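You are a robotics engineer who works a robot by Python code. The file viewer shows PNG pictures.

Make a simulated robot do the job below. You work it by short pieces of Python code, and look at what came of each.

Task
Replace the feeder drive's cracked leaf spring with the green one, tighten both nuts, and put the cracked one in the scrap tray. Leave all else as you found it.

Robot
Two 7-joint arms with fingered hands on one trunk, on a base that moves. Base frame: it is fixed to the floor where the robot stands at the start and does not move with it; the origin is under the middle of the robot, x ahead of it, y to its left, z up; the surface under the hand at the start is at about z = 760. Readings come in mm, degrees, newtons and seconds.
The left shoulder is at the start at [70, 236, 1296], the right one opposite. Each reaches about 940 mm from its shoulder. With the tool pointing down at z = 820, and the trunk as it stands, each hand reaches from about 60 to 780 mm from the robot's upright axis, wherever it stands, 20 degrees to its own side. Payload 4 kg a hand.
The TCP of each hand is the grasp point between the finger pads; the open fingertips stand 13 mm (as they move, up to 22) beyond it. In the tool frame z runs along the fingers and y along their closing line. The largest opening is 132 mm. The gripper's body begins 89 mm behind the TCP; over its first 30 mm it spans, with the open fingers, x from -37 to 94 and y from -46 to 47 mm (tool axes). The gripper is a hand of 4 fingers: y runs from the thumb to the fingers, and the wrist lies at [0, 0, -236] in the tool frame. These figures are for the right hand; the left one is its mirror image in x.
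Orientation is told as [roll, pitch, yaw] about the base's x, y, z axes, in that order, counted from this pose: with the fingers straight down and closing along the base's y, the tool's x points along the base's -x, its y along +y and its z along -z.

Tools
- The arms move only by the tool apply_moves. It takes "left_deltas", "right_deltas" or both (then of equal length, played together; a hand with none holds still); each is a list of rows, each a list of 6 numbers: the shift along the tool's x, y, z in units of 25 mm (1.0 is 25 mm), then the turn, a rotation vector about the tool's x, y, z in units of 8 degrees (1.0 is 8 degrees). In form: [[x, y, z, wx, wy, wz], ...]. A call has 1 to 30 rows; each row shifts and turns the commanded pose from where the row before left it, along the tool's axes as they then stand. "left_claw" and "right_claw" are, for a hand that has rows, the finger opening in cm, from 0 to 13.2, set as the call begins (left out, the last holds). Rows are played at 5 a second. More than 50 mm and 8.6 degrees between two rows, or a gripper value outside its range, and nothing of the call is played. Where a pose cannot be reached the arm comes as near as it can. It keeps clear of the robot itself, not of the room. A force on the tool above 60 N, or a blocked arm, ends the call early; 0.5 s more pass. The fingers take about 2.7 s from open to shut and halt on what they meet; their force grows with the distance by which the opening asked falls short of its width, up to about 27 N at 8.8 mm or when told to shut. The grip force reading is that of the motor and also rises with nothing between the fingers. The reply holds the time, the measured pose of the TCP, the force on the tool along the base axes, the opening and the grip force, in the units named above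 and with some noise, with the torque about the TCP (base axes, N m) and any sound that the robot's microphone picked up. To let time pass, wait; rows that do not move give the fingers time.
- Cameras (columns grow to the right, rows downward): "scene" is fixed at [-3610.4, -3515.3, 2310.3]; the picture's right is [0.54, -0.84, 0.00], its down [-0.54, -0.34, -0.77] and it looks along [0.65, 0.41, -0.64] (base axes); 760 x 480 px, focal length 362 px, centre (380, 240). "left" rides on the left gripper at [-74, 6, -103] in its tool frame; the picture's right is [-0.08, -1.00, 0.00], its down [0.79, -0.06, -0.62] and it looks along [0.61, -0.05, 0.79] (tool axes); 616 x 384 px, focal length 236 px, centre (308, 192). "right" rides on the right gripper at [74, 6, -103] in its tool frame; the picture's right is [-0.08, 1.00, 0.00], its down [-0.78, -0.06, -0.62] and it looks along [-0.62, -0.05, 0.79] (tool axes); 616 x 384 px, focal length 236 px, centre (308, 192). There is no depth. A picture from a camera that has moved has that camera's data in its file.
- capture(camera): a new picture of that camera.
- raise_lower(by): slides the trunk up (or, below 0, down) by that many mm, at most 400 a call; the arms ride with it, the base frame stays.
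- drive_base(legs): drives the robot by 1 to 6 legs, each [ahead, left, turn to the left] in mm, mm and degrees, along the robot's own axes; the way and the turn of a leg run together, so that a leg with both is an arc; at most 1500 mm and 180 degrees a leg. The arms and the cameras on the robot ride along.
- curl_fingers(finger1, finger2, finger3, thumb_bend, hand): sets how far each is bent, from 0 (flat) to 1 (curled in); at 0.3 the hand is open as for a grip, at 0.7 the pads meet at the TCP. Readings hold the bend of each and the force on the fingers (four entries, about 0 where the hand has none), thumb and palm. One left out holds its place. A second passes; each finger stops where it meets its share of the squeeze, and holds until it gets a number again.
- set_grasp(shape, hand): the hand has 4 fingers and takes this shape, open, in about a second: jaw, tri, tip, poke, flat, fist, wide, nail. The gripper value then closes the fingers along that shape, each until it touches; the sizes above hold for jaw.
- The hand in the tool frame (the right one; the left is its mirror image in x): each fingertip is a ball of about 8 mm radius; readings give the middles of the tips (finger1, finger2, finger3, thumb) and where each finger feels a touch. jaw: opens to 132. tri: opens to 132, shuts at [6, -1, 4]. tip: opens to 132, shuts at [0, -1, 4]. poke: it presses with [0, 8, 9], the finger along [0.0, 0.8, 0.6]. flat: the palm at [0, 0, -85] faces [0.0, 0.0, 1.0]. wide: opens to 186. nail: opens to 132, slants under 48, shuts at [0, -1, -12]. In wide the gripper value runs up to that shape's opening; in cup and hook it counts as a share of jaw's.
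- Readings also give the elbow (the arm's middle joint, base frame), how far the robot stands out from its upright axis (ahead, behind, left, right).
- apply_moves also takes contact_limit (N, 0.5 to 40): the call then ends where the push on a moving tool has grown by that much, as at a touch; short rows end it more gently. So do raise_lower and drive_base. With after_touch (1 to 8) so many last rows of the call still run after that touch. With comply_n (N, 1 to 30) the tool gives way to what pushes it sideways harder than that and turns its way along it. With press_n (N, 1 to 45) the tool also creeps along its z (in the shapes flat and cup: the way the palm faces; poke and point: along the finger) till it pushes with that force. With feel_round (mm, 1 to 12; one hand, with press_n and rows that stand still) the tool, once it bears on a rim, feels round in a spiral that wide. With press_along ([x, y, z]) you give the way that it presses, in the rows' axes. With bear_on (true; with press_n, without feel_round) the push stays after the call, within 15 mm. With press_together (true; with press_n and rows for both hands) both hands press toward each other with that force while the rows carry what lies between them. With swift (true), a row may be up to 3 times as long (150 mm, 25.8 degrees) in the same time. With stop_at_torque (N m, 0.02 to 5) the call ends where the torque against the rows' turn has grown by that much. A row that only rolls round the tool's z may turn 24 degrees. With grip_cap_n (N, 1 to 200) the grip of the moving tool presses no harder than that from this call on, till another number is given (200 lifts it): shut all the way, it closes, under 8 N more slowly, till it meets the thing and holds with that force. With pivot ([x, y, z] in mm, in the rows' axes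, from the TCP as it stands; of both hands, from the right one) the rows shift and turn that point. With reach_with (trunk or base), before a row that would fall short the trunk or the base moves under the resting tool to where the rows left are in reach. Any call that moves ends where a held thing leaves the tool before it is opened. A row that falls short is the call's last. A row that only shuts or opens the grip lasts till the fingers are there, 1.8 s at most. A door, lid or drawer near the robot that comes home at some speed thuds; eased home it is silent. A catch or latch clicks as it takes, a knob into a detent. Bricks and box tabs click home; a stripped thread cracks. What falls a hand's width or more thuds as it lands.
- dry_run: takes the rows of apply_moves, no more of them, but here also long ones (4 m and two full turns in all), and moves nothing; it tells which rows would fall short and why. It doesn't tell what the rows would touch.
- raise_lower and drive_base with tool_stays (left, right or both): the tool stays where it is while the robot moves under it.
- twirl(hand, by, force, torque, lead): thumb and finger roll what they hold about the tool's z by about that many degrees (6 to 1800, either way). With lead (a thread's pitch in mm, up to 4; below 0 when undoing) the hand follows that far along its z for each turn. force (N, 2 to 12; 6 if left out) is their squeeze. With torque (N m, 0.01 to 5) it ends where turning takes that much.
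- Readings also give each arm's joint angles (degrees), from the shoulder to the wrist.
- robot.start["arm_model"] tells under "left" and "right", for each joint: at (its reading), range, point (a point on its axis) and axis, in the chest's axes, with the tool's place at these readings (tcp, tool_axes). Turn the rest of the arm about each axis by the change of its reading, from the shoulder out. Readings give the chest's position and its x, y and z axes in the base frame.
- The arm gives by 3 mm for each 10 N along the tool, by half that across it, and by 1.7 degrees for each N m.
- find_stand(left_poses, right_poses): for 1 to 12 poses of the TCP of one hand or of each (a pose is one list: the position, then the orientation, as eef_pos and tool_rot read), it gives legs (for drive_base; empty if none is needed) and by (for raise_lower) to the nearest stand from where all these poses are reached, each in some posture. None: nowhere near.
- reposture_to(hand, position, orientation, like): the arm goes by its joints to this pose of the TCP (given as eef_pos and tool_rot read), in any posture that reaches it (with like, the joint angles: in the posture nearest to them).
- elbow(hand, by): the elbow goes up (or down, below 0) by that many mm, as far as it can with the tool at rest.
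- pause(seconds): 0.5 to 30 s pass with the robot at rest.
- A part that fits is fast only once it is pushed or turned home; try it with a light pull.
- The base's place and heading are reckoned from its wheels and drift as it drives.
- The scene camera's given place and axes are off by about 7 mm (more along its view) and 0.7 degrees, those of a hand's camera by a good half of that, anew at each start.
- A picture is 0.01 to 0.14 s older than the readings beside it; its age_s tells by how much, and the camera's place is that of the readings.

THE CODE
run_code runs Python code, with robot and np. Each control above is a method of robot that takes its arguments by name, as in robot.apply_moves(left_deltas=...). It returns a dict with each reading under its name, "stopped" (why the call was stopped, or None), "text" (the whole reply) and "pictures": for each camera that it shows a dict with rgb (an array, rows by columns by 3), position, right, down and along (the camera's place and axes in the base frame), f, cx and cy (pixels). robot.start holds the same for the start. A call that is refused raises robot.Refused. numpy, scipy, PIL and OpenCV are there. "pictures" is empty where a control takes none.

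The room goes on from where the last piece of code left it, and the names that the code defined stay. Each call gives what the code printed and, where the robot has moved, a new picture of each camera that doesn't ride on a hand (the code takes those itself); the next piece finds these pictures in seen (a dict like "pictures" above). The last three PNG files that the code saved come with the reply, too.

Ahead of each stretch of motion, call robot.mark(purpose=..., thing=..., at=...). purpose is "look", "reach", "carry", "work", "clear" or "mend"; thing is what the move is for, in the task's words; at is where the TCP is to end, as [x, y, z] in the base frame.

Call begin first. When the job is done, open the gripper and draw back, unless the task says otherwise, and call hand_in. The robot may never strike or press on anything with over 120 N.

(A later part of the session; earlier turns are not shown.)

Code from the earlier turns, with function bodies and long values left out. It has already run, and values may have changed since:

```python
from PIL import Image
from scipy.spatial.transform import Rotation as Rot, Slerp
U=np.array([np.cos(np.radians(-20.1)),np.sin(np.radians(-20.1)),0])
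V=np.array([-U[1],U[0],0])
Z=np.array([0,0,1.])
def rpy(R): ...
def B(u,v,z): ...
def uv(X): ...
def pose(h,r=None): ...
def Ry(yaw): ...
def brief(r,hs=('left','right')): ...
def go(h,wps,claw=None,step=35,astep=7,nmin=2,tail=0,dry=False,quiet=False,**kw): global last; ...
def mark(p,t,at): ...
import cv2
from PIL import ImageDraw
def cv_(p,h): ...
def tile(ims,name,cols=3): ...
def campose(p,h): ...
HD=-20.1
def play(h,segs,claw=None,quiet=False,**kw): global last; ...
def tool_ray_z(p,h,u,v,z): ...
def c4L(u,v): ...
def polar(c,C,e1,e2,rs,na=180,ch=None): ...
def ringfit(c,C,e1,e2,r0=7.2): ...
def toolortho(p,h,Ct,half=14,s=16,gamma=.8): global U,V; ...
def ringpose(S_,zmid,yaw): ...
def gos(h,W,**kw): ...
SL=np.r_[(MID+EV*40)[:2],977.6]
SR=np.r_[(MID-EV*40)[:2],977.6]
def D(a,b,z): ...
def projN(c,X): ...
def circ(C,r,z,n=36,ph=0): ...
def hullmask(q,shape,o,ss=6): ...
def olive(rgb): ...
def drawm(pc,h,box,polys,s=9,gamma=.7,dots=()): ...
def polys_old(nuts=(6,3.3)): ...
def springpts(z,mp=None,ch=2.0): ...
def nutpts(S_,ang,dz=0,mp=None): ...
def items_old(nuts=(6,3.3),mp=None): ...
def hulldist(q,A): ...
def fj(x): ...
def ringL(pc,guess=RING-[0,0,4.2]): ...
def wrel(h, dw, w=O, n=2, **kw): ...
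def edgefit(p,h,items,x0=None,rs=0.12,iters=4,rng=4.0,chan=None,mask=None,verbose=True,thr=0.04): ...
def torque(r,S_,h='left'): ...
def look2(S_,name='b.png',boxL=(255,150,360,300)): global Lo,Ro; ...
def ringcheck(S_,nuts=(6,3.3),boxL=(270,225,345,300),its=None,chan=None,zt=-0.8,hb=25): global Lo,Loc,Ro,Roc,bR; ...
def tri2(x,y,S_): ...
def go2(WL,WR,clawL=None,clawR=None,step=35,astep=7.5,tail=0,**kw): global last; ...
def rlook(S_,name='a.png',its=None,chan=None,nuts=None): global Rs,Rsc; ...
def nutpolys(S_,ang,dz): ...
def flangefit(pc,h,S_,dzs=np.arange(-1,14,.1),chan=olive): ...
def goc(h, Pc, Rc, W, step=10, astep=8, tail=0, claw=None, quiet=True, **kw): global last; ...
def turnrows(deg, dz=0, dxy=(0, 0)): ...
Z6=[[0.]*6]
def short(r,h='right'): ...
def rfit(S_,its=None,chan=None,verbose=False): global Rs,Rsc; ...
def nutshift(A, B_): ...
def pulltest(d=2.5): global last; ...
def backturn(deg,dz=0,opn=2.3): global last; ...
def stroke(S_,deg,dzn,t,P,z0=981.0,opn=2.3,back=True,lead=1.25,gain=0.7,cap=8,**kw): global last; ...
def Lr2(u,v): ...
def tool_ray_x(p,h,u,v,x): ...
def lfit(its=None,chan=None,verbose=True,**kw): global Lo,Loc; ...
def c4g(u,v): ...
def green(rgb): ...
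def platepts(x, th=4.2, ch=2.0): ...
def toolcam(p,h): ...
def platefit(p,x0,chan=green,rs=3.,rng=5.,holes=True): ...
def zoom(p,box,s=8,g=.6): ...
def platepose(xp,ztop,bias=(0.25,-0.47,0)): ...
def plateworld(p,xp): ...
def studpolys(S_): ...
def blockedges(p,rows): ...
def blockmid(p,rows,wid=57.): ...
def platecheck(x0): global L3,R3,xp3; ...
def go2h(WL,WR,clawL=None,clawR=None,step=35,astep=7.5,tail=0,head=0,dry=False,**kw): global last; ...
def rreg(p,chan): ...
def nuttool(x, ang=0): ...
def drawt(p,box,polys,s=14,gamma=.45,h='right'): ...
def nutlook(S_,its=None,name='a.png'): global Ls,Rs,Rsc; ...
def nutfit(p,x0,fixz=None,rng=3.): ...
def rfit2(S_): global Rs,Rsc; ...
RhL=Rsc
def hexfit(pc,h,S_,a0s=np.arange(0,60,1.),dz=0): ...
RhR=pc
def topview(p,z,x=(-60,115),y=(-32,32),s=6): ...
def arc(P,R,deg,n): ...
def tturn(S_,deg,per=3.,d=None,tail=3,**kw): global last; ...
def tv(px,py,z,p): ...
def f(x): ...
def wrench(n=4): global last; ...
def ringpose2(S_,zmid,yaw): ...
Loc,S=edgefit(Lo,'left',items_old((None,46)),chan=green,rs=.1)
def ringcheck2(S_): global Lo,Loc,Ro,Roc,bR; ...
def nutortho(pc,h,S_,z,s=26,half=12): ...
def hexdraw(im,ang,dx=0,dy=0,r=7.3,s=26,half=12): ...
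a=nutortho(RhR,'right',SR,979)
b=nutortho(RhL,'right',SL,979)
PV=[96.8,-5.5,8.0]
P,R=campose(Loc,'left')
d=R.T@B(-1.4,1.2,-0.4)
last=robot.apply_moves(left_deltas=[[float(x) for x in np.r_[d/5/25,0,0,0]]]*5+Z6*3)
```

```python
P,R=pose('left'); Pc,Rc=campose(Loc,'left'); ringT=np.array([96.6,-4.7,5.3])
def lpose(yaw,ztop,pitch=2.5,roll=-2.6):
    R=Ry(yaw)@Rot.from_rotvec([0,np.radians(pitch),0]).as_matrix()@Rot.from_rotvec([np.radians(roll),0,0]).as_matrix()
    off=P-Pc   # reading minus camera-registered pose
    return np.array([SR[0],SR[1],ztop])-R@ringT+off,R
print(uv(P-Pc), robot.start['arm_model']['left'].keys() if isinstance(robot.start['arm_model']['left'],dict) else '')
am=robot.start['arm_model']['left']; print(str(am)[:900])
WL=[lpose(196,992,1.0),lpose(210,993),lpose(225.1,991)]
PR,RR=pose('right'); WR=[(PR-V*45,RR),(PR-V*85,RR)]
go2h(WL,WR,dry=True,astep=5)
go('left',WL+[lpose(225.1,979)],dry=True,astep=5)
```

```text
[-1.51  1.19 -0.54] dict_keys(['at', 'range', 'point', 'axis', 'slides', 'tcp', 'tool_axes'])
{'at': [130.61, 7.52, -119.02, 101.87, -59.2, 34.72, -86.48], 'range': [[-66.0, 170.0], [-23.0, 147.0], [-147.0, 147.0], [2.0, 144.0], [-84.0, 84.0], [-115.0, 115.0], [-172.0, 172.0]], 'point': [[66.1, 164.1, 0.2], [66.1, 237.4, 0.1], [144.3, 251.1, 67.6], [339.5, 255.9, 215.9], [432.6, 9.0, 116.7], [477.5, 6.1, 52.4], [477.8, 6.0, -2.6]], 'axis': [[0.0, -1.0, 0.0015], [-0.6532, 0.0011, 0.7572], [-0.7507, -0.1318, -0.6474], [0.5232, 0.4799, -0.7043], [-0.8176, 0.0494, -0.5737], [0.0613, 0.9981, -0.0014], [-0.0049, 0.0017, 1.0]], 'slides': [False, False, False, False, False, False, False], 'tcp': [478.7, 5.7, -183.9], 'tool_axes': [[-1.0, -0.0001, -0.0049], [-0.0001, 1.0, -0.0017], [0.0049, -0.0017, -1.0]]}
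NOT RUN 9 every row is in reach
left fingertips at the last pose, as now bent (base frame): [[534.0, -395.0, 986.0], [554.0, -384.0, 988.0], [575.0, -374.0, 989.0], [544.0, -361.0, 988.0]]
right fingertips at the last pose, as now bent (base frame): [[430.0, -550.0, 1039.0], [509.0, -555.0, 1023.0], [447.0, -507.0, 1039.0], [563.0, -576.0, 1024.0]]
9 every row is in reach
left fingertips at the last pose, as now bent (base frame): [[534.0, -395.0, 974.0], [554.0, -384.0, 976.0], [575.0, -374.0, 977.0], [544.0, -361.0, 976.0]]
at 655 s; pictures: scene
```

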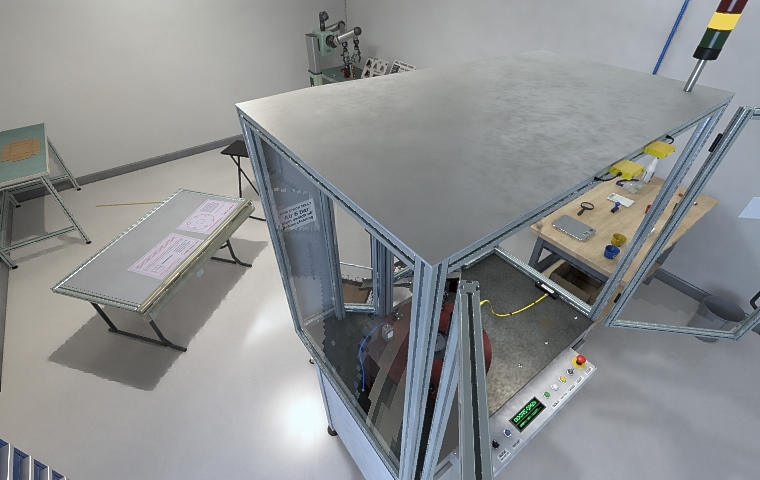

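```python
mark('mend','right nut',WL[-1][0])
r=go2h(WL,WR,astep=4,tail=2)
if r is not None: ringcheck2(SR)
```

```text
t 658.9 stopped: None
left [551.5, -375.5, 991.9] uv [ 647.  -163.1  991.9] [2.5, 2.4, -155.0] F [-0.5, -0.6, -1.0] M [-0.02, -0.01, -0.01] gap 12.0 grip 26.8
   q [107.2, -13.9, -101.2, 104.7, -72.7, 9.2, 168.6] elbow [ 721.   95. 1390.] ff [8.3, 8.6, 8.4, 0.0, 25.1, 0.0] tips [[-23.5, 10.1, 4.7], [0.0, 8.3, 4.1], [22.9, 8.3, 4.7], [-0.2, -15.3, 2.8]]
right [534.2, -566.7, 1029.2] uv [ 696.4 -348.6 1029.2] [-0.5, -0.1, 69.3] F [-0.4, 0.0, -0.3] M [0.0, 0.03, 0.01] gap 40.2 grip 0.0
   q [132.3, 62.4, -131.8, 130.6, -75.5, 11.4, -31.6] elbow [ 497. -543. 1403.] ff [0.0, 0.0, 0.1, 0.0, 0.0, 0.1] tips [[23.5, 102.8, -11.3], [-0.3, 28.8, 5.1], [-22.7, 102.4, -11.6], [-0.2, -30.6, 4.1]]
  > left_mean force: [0.06, -0.34, -0.72]
  > left_touch: [[-24.2, 5.4, 4.2], [1.0, 3.3, 4.5], [23.0, 4.1, 3.7], [-0.4, -10.4, 3.3]]
  > right_mean force: [0.21, 0.09, -0.1]
  > left joints allow a turn about the tool's z of: [140.0, 0.0]
  > right joints allow a turn about the tool's z of: [200.0, -140.0]
tcp [ 647.83 -163.96  993.14] [   2.65    2.43 -134.98] stud in tool [95.28 -5.24 19.38]
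at 659 s; pictures: scene, a.png
```

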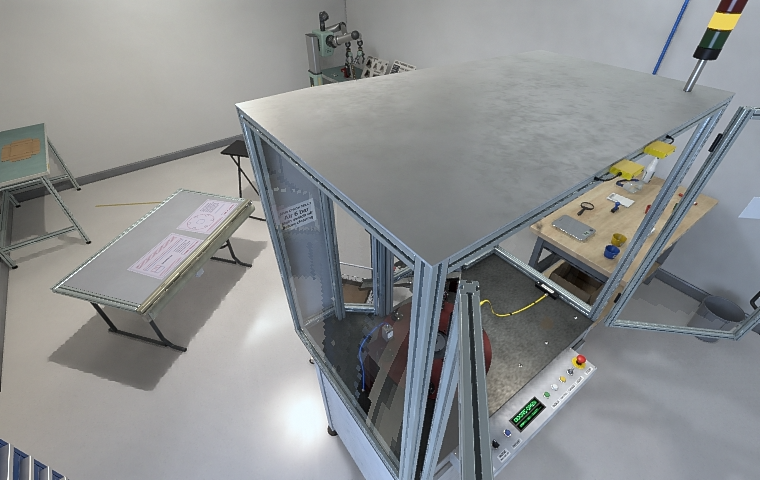

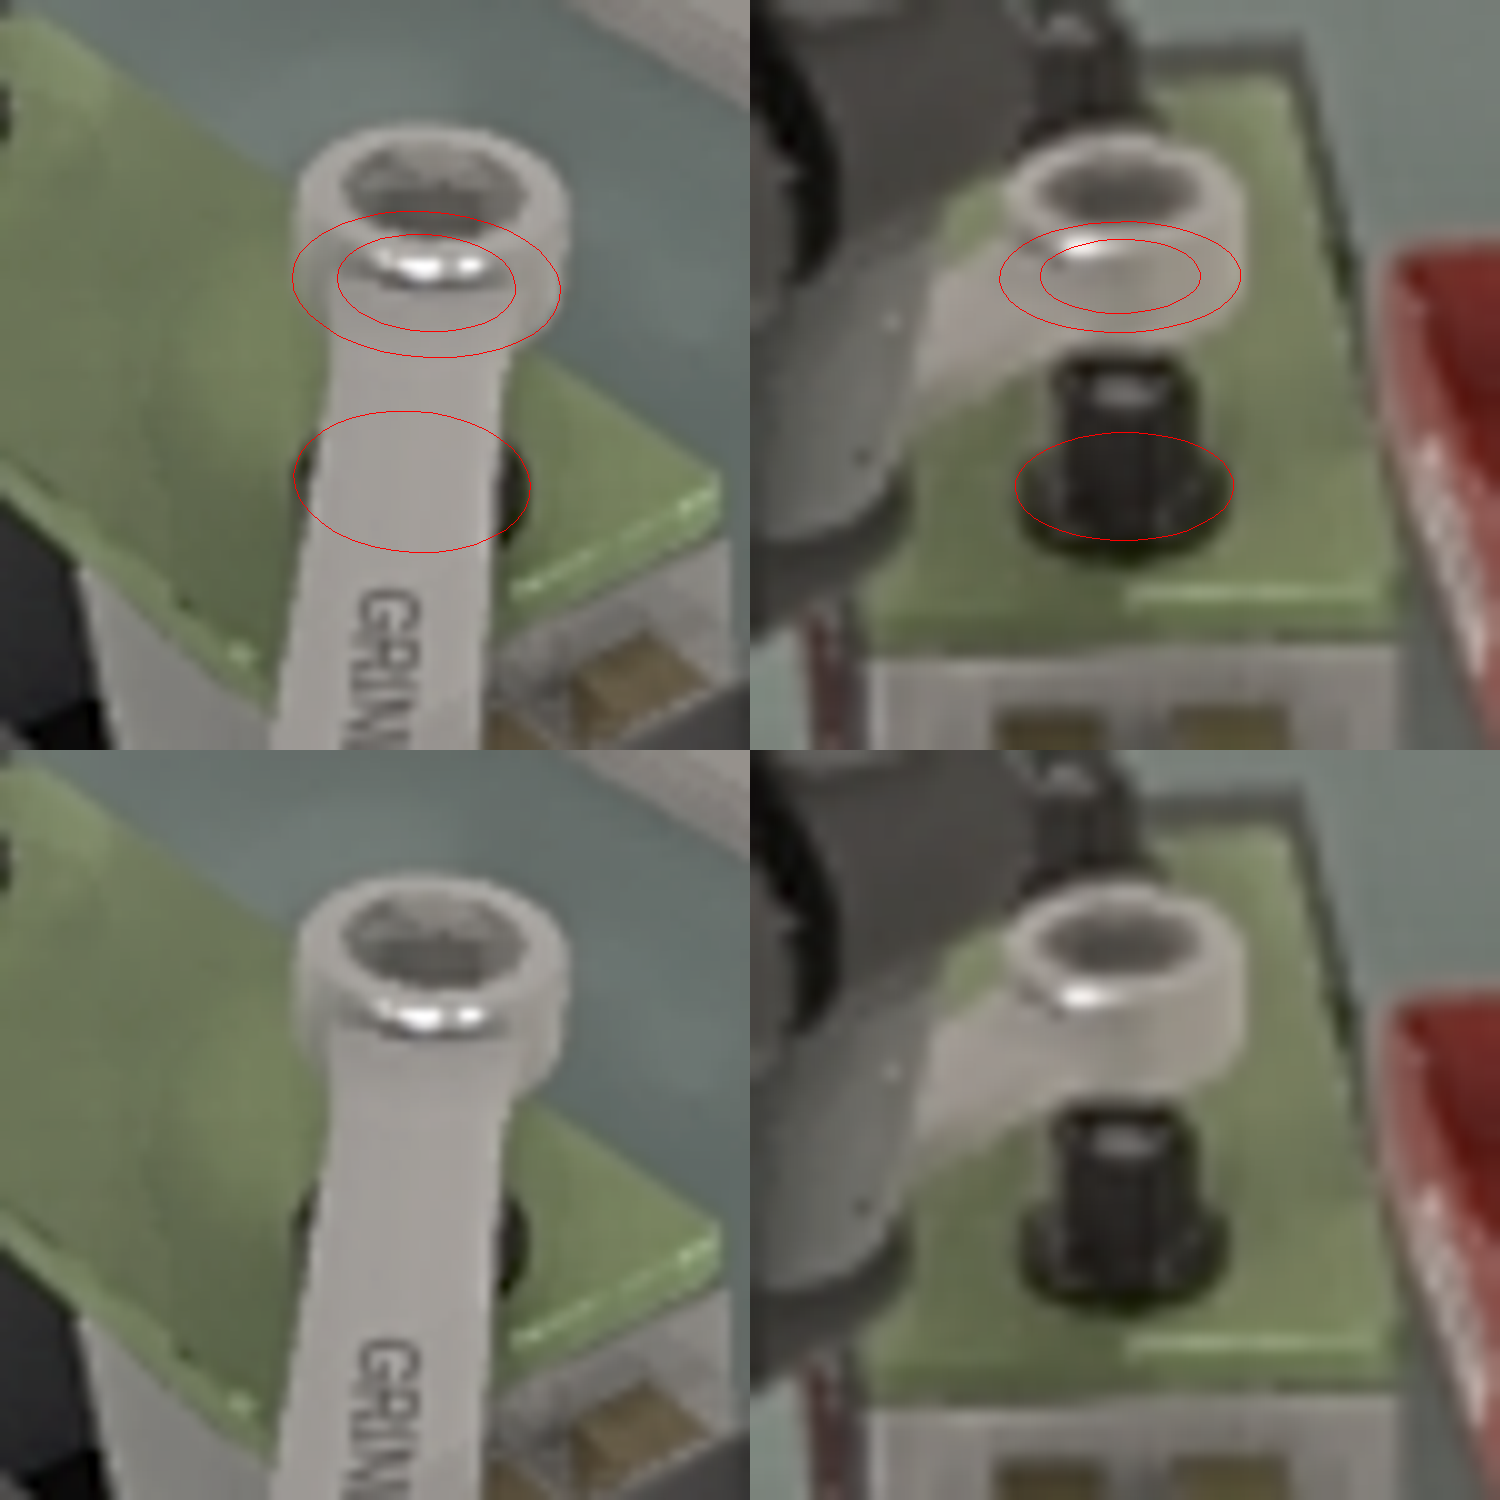

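```python
qL=np.array([345-434/10,300-188/10]); X=tri2(1121,193,SR)
P,R=campose(Loc,'left'); e=X-SR; d=R.T@np.array([-e[0],-e[1],12.5-e[2]]); print(d)
mark('carry','13 mm spanner',P+R@d)
last=robot.apply_moves(left_deltas=[[float(x) for x in np.r_[d*f/25,0,0,0]] for f in (.4,.35,.25)]+Z6*2); short(last,'left')
ringcheck2(SR)
```

```text
ring top [712.99 -92.65 995.83] [array([ 0. , -0.6]), array([-0.1,  0.4])] minus stud [ 0.36  0.31 18.23] in tool [96.52 -4.37  1.21]
[-0.72 -0.3   5.69]
t 660.0 None uv [ 646.7 -163.3  986.3] yaw 225.1 F [-0.3, -0.2, -1.4] Mz 0.0 gap 12.0 ff 8.7 25.1 j7 168.5 [[-23.8, 5.7, 4.7], [-0.2, 3.3, 4.3], [22.9, 4.1, 4.3], [-0.6, -9.9, 3.0]]
tcp [ 647.83 -164.24  987.14] [   2.54    2.47 -135.04] stud in tool [95.72 -5.25 13.45]
at 660 s; pictures: scene, a.png
```

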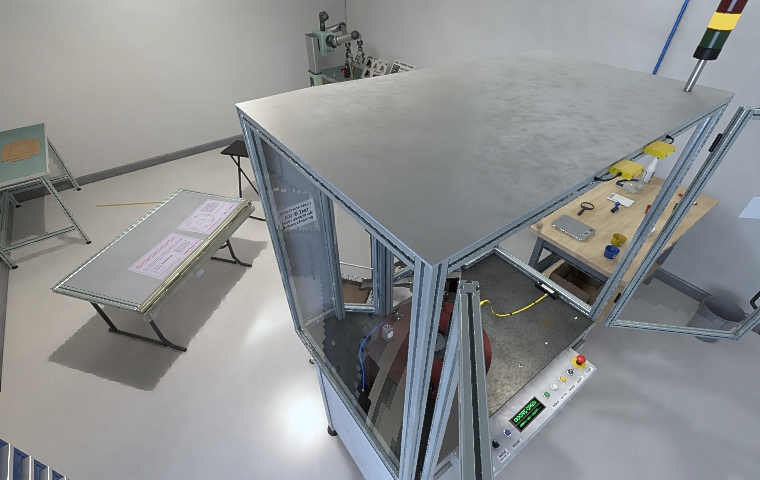

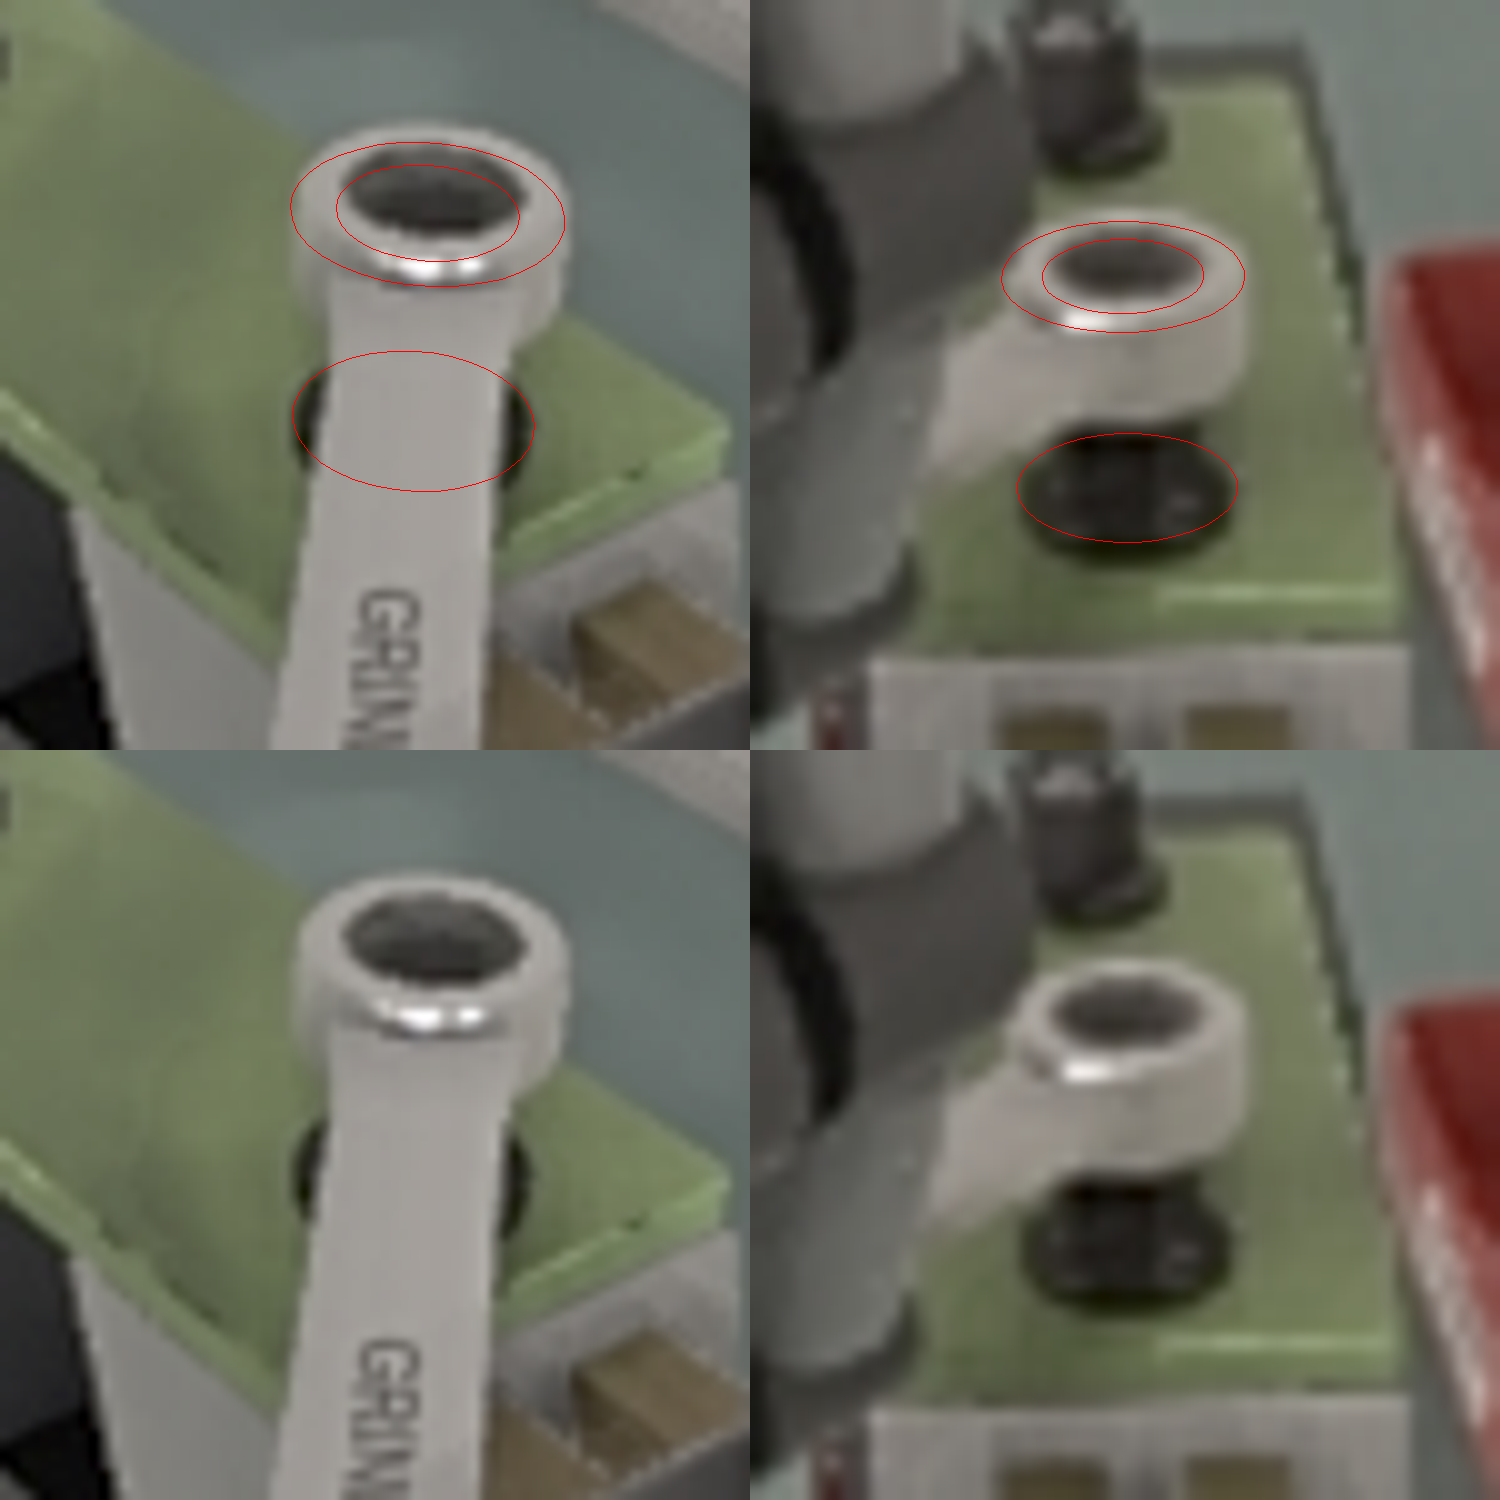

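```python
qL=np.array([345-434/10,300-188/10]); X=tri2(1127,264,SR)
P,R=campose(Loc,'left'); e=X-SR; d=R.T@np.array([-e[0],-e[1],0]); d[1]-=0.15; dn=R.T@(-Z); print(d)
mark('work','right nut',P-Z*11)
rows=[[float(x) for x in np.r_[(dn*0.4+d)/25,0,0,0]]]+[[float(x) for x in np.r_[dn*s/25,0,0,0]] for s in [0.7]*4+[1.2]*3]+Z6*2
last=robot.apply_moves(left_deltas=rows,contact_limit=2.5); brief(last,('left',))
ringcheck2(SR)
```

```text
ring top [713.12 -92.96 989.91] [array([ 0. , -0.5]), array([-0.1,  0.3])] minus stud [ 0.49  0.   12.31] in tool [96.59 -4.36  1.2 ]
[-0.35 -0.5  -0.03]
t 662.2 stopped: None
left [548.2, -375.0, 979.0] uv [ 643.7 -163.8  979. ] [2.5, 2.6, -155.2] F [-0.3, -0.4, 0.7] M [0.04, -0.14, -0.05] gap 12.0 grip 26.8
   q [105.9, -14.8, -102.6, 104.2, -72.2, 7.6, 168.7] elbow [ 717.   91. 1382.] ff [7.8, 8.5, 9.3, 0.1, 25.4, 0.0] tips [[-23.5, 10.1, 4.7], [0.0, 8.3, 4.1], [22.9, 8.3, 4.7], [-0.2, -15.3, 2.8]]
  > left_mean force: [-0.3, -0.11, 0.97]
  > left_touch: [[-24.0, 5.0, 4.3], [-0.3, 3.8, 4.2], [23.3, 3.9, 3.6], [0.4, -9.9, 2.8]]
  > right_mean force: [0.18, 0.11, -0.35]
  > left joints allow a turn about the tool's z of: [130.0, 0.0]
tcp [ 645.99 -164.88  978.99] [   2.68    2.78 -135.05] stud in tool [97.79 -4.11  5.96]
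at 662 s; pictures: scene, a.png
```

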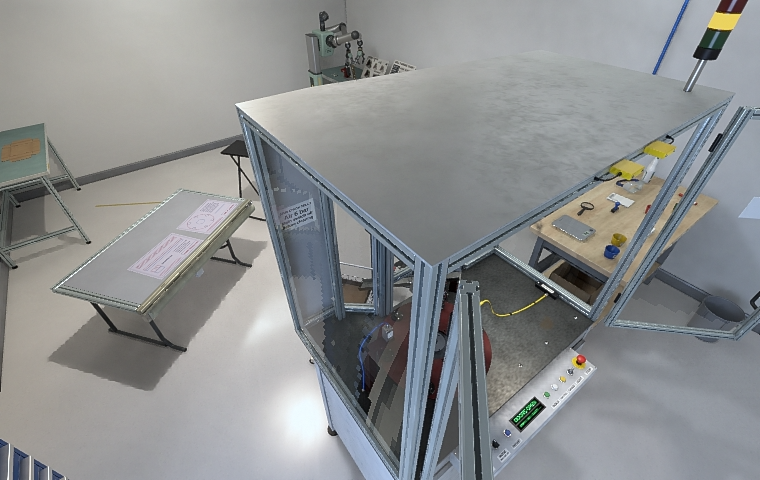

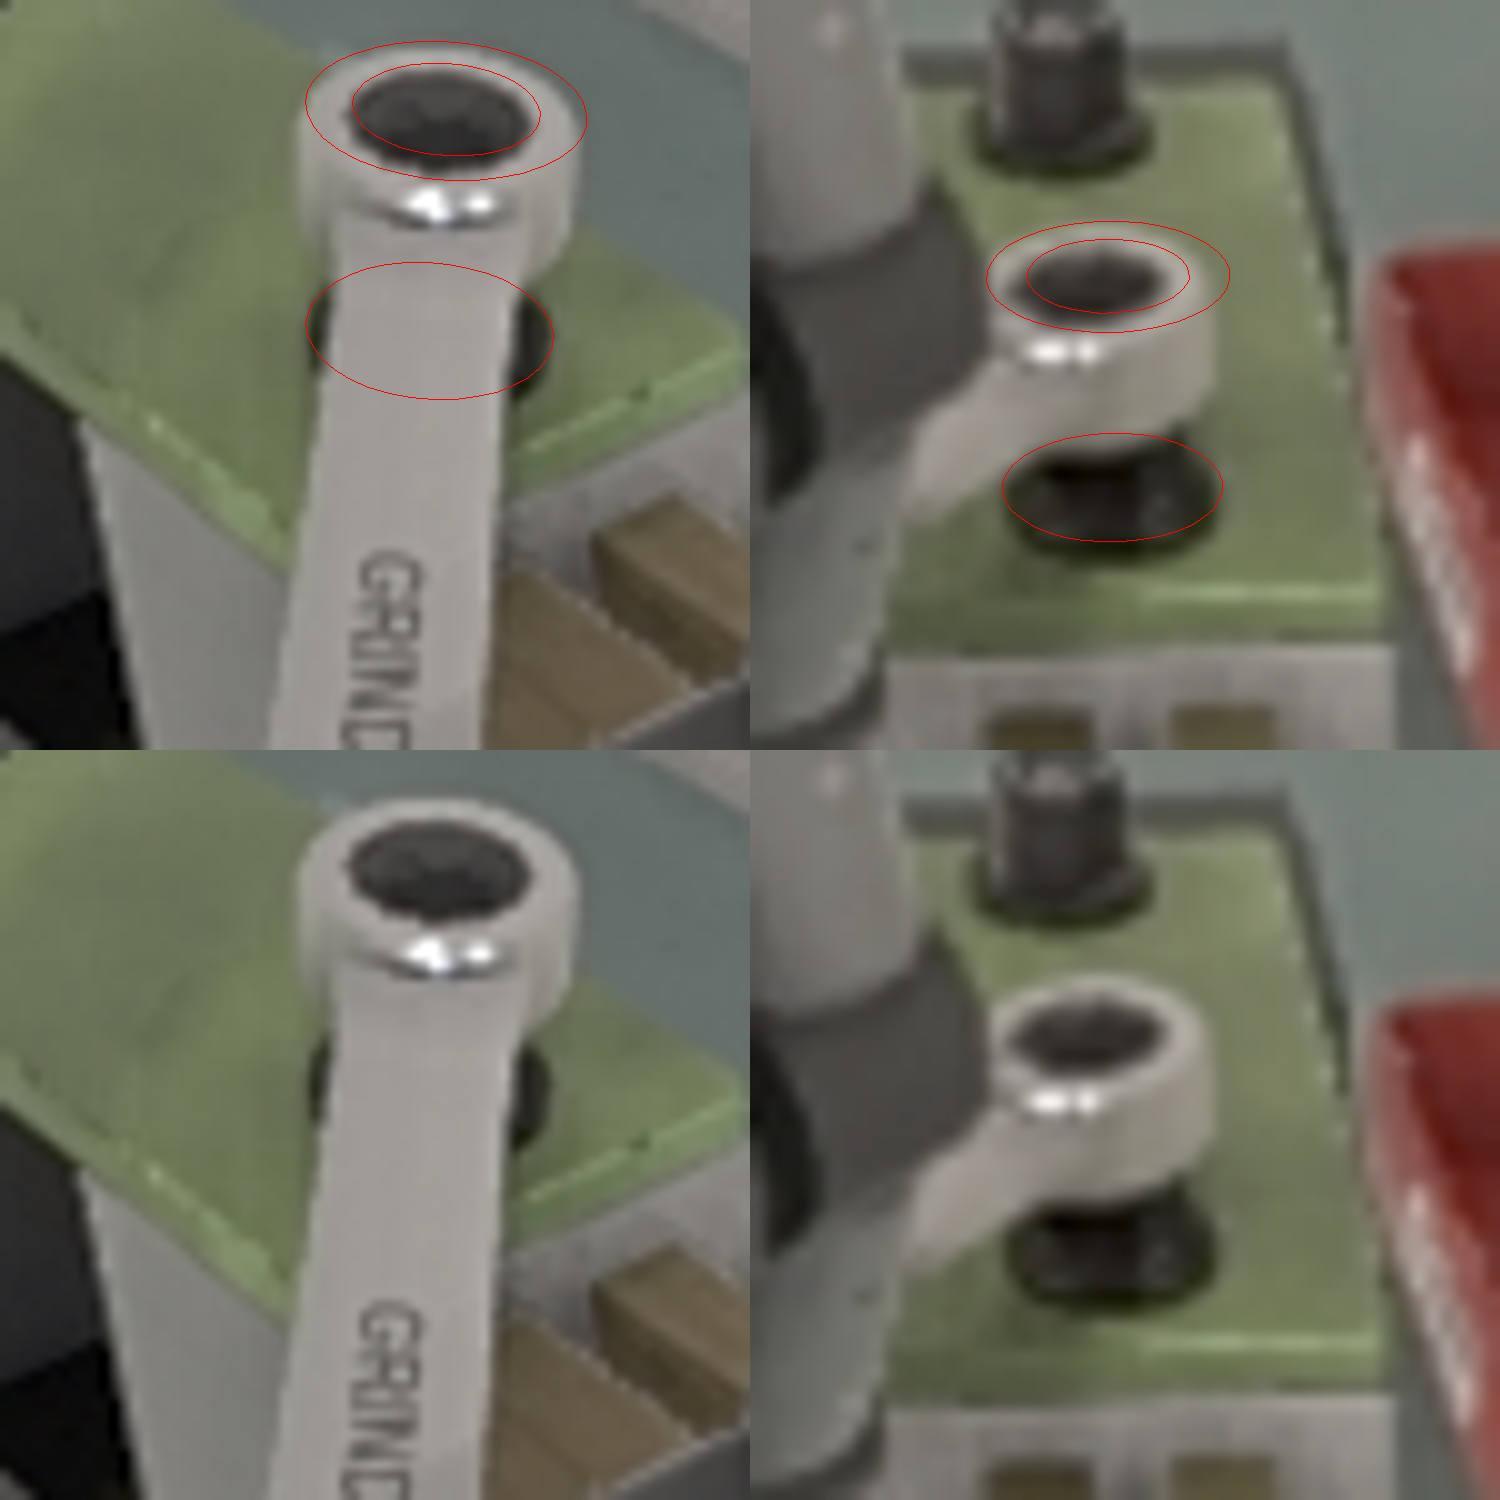

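```python
P,R=campose(Loc,'left'); ex=R[:,0].copy(); ex[2]=0
Rn=R@Rot.from_rotvec([0,np.radians(-2.9),0]).as_matrix(); Pn=P+Z*5.0+ex*1.1+R[:,1]*0.4
mark('mend','right nut',Pn)
goc('left',P,R,[(Pn,Rn)],step=1.5,tail=3,quiet=False)
ringcheck2(SR)
```

```text
t 664.1 stopped: None
left [551.4, -375.5, 984.0] uv [ 646.9 -163.1  984. ] [2.6, -0.3, -155.1] F [2.2, 0.7, -1.1] M [0.01, 0.03, 0.01] gap 12.0 grip 27.5
   q [106.1, -11.9, -102.1, 105.5, -70.0, 8.4, 167.9] elbow [ 727.  107. 1384.] ff [8.7, 8.4, 7.9, 0.1, 25.2, 0.1] tips [[-22.8, 10.1, 4.3], [0.0, 8.3, 4.1], [22.9, 8.3, 4.7], [-0.2, -15.3, 2.8]]
  > left_mean force: [1.16, 0.85, -0.73]
  > left_touch: [[-24.1, 5.5, 4.5], [0.1, 4.1, 3.3], [23.0, 4.6, 4.5], [-0.2, -10.5, 2.4]]
  > right_mean force: [-0.13, -0.27, -0.13]
  > left joints allow a turn about the tool's z of: [170.0, 0.0]
tcp [ 647.89 -164.14  984.24] [   2.67   -0.22 -134.96] stud in tool [96.14 -4.76  6.05]
at 664 s; pictures: scene, a.png
```

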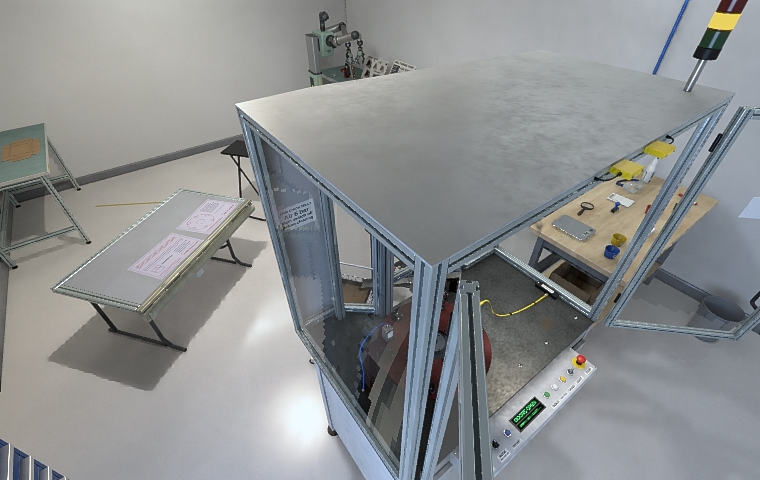

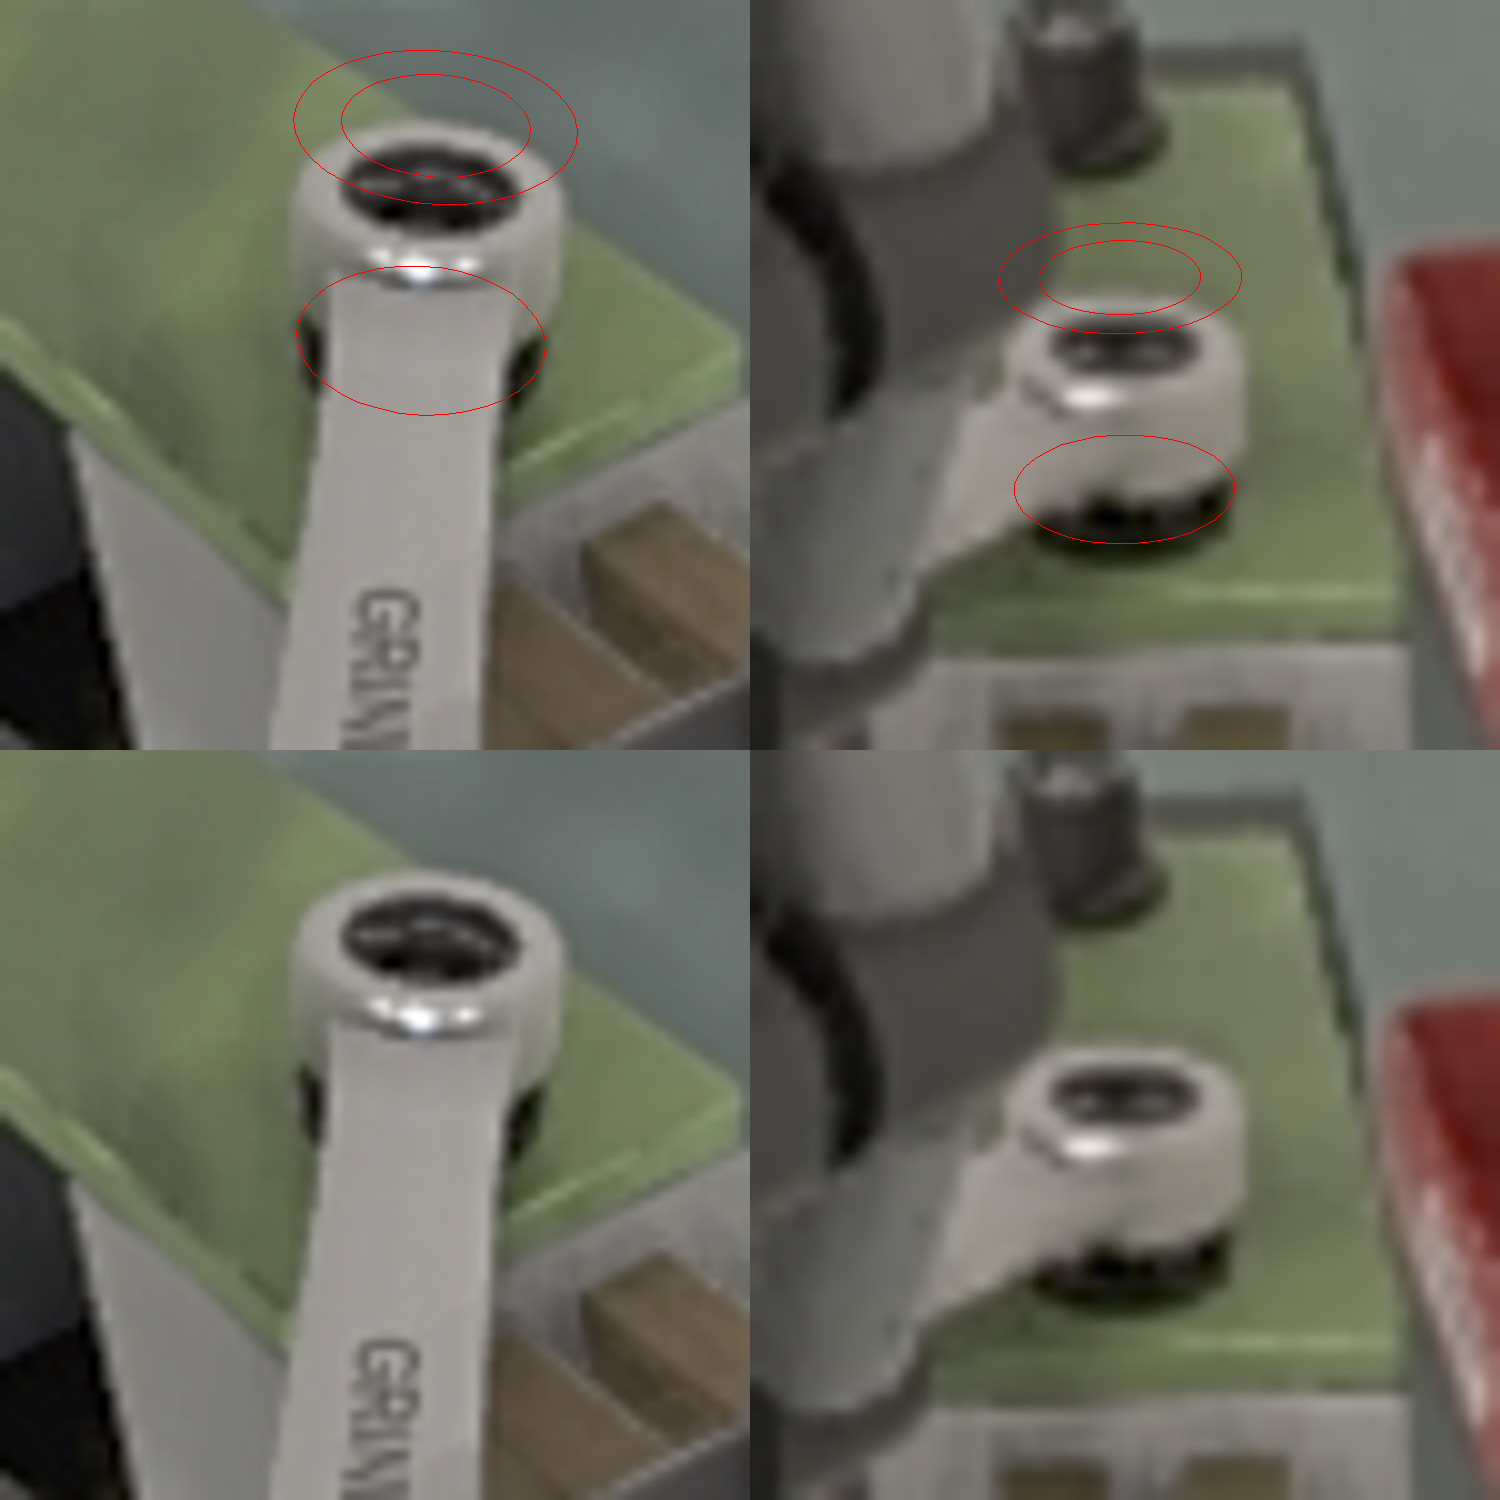

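```python
P,R=campose(Loc,'left'); ex=R[:,0].copy(); ex[2]=0
Rn=R@Rot.from_rotvec([0,np.radians(1.5),0]).as_matrix(); Pn=P+ex*0.5; Pn[2]=977.8
mark('work','right nut',lpose(142,979,1.3)[0])
goc('left',P,R,[(Pn,Rn)],step=2.5,tail=2,quiet=False,contact_limit=5)
ringcheck2(SR)
```

```text
t 665.7 stopped: None
left [551.7, -376.0, 980.0] uv [ 647.3 -163.5  980. ] [2.5, 1.0, -155.0] F [1.0, 0.7, -1.1] M [-0.01, 0.02, 0.06] gap 12.0 grip 27.2
   q [105.9, -13.3, -102.9, 104.7, -70.5, 8.0, 168.2] elbow [ 723.   98. 1381.] ff [8.8, 8.3, 7.5, 0.0, 25.3, 0.0] tips [[-22.8, 10.1, 4.3], [0.0, 8.3, 4.1], [22.9, 8.3, 4.7], [-0.2, -15.3, 2.8]]
  > left_mean force: [0.79, 0.79, -0.8]
  > left_touch: [[-23.0, 5.6, 4.7], [-0.2, 3.4, 3.5], [23.7, 3.3, 4.2], [0.6, -10.2, 2.5]]
  > right_mean force: [0.01, -0.24, 0.08]
  > left joints allow a turn about the tool's z of: [150.0, 0.0]
tcp [ 647.93 -164.73  978.62] [   2.6     1.03 -134.86] stud in tool [96.47 -4.88  2.53]
at 666 s; pictures: scene, a.png
```

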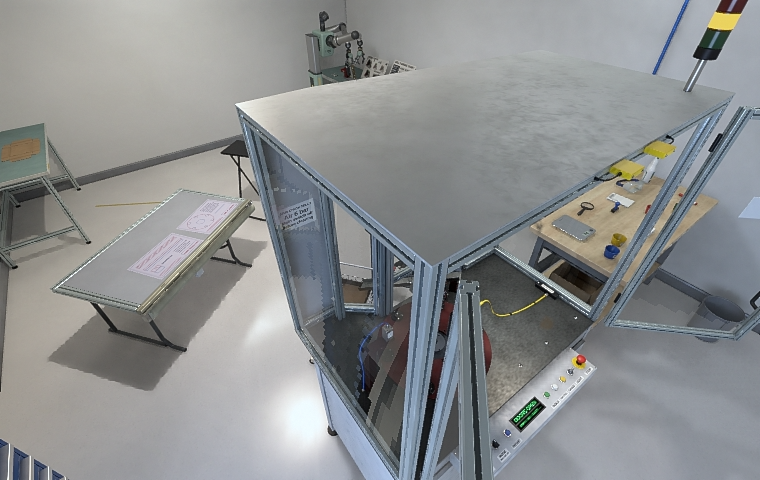

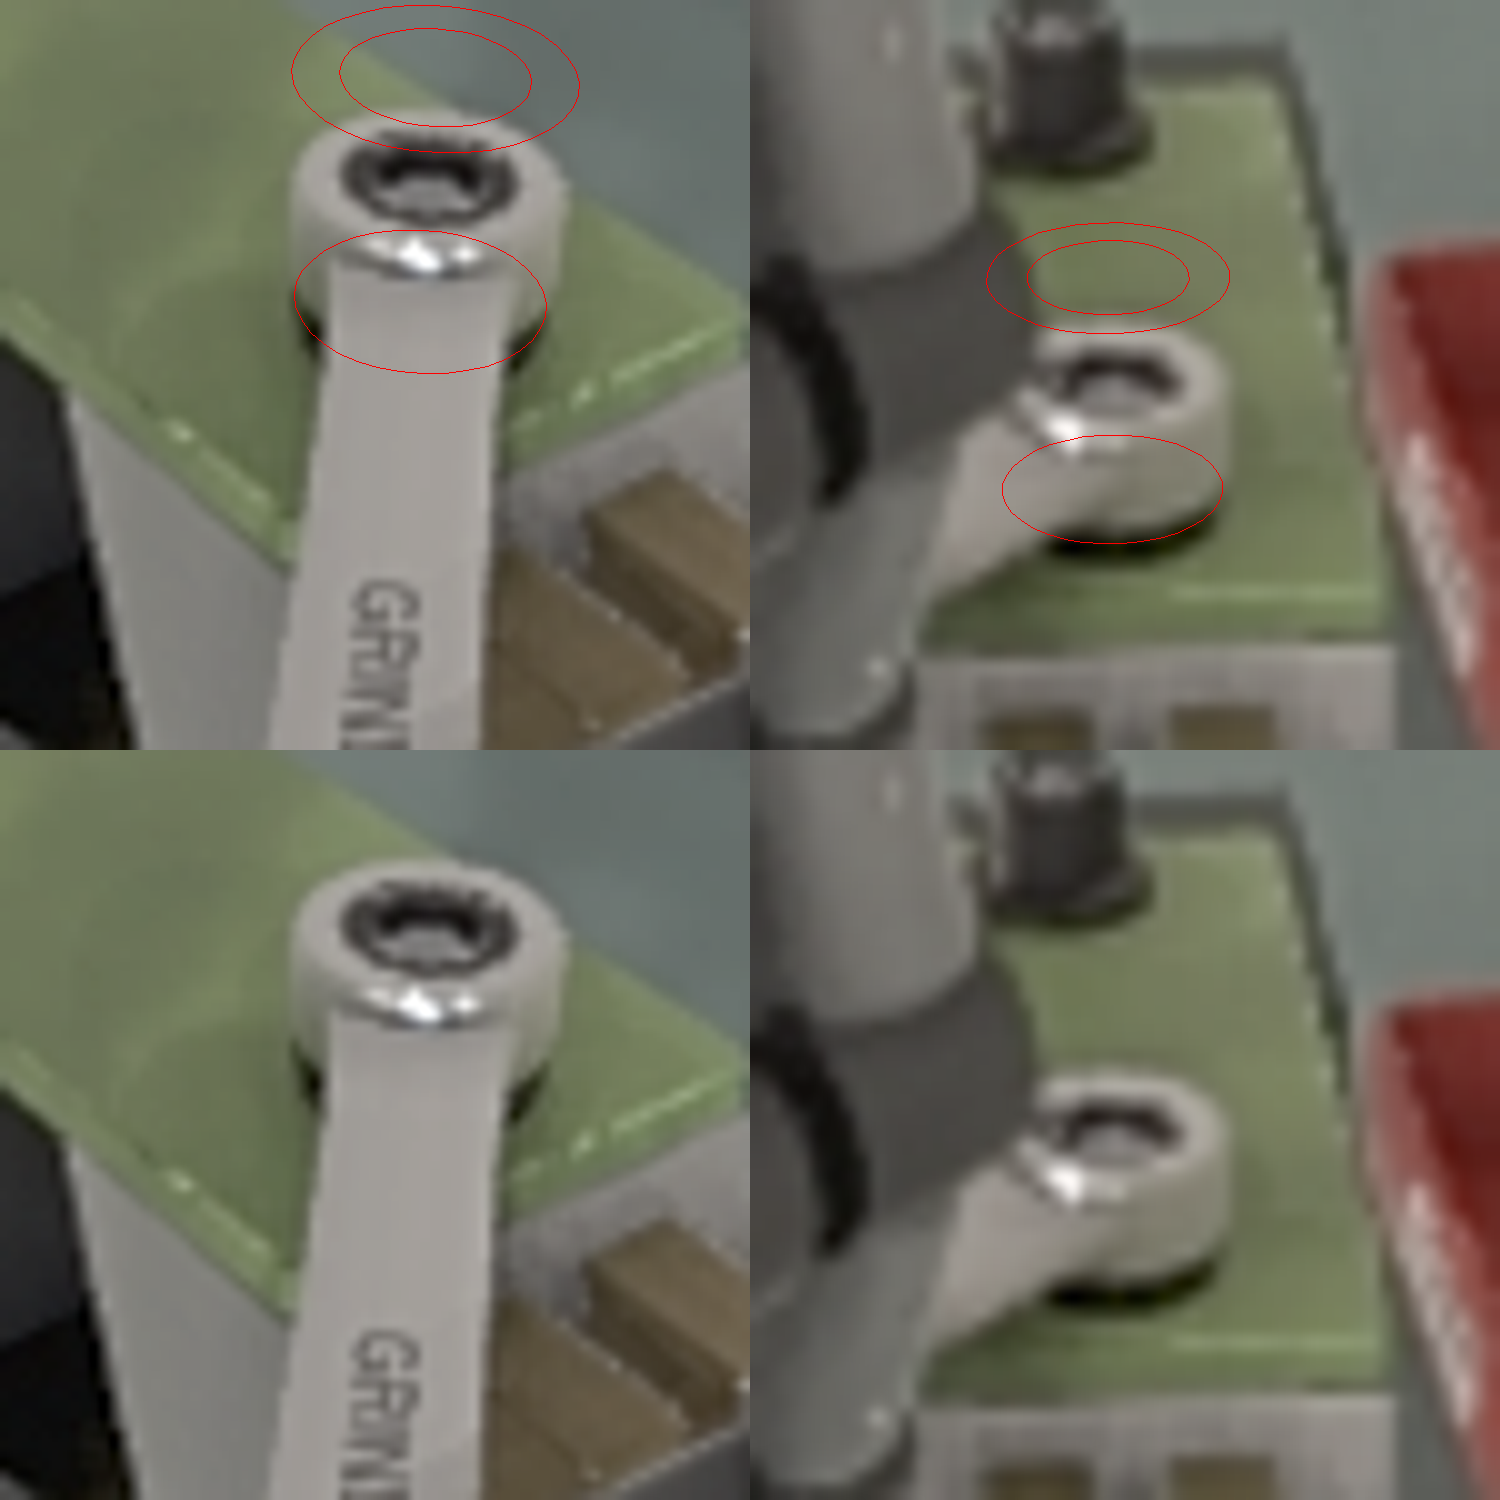

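```python
PV=[97.5,-3.6,3.0]
def tturn2(S_,deg,per=3.,d=None,tail=3,**kw):
    global last
    P,R=pose('left'); ax=R.T@(-Z); n=max(2,int(np.ceil(abs(deg)/per)))
    rows=[[0,0,0]+[float(x) for x in ax*deg/n/8] for i in range(n)]+Z6*tail
    if d is not None: rows[0][:3]=[float(x/25) for x in d]
    last=robot.apply_moves(left_deltas=rows,pivot=PV,**kw)
    P,R=pose('left'); F=np.array(last.get('left_mean force',last['left_contact_force'])); e=(P-S_); e[2]=0; L=np.linalg.norm(e); e/=L; tg=np.cross(Z,e)
    print('t',last['time_s'],last['stopped'],'rpy',(rpy(R)-[0,0,HD]).round(1),'z',P[2],'r',L.round(1),'Ft',round(F@tg,2),'Fr',round(F@e,2),'Fz',F[2],'M',(R.T@np.array(last['left_moment'])).round(2),'tau',round(torque(last,S_),3),'ff',last['left_finger forces'],'gap',last['left_finger_gap'],'touch',last['left_touch'],[l for l in last['text'].split('\n') if 'sound' in l or 'heard' in l])
tturn2(SR,45,d=(0.4,0,0.5),contact_limit=6)
look2(SR,'b.png')
```

```text
t 669.5 None rpy [  2.5   0.9 179.8] z 977.4 r 97.0 Ft 2.4 Fr 1.21 Fz -1.23 M [-0.03 -0.01 -0.02] tau 0.253 ff [8.7, 9.0, 8.5, 0.0, 23.5, 0.0] gap 12.0 touch [[-24.0, 5.1, 3.5], [0.5, 3.9, 4.7], [22.7, 3.5, 4.6], [0.3, -10.1, 2.3]] []
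at 670 s; pictures: scene, b.png
```

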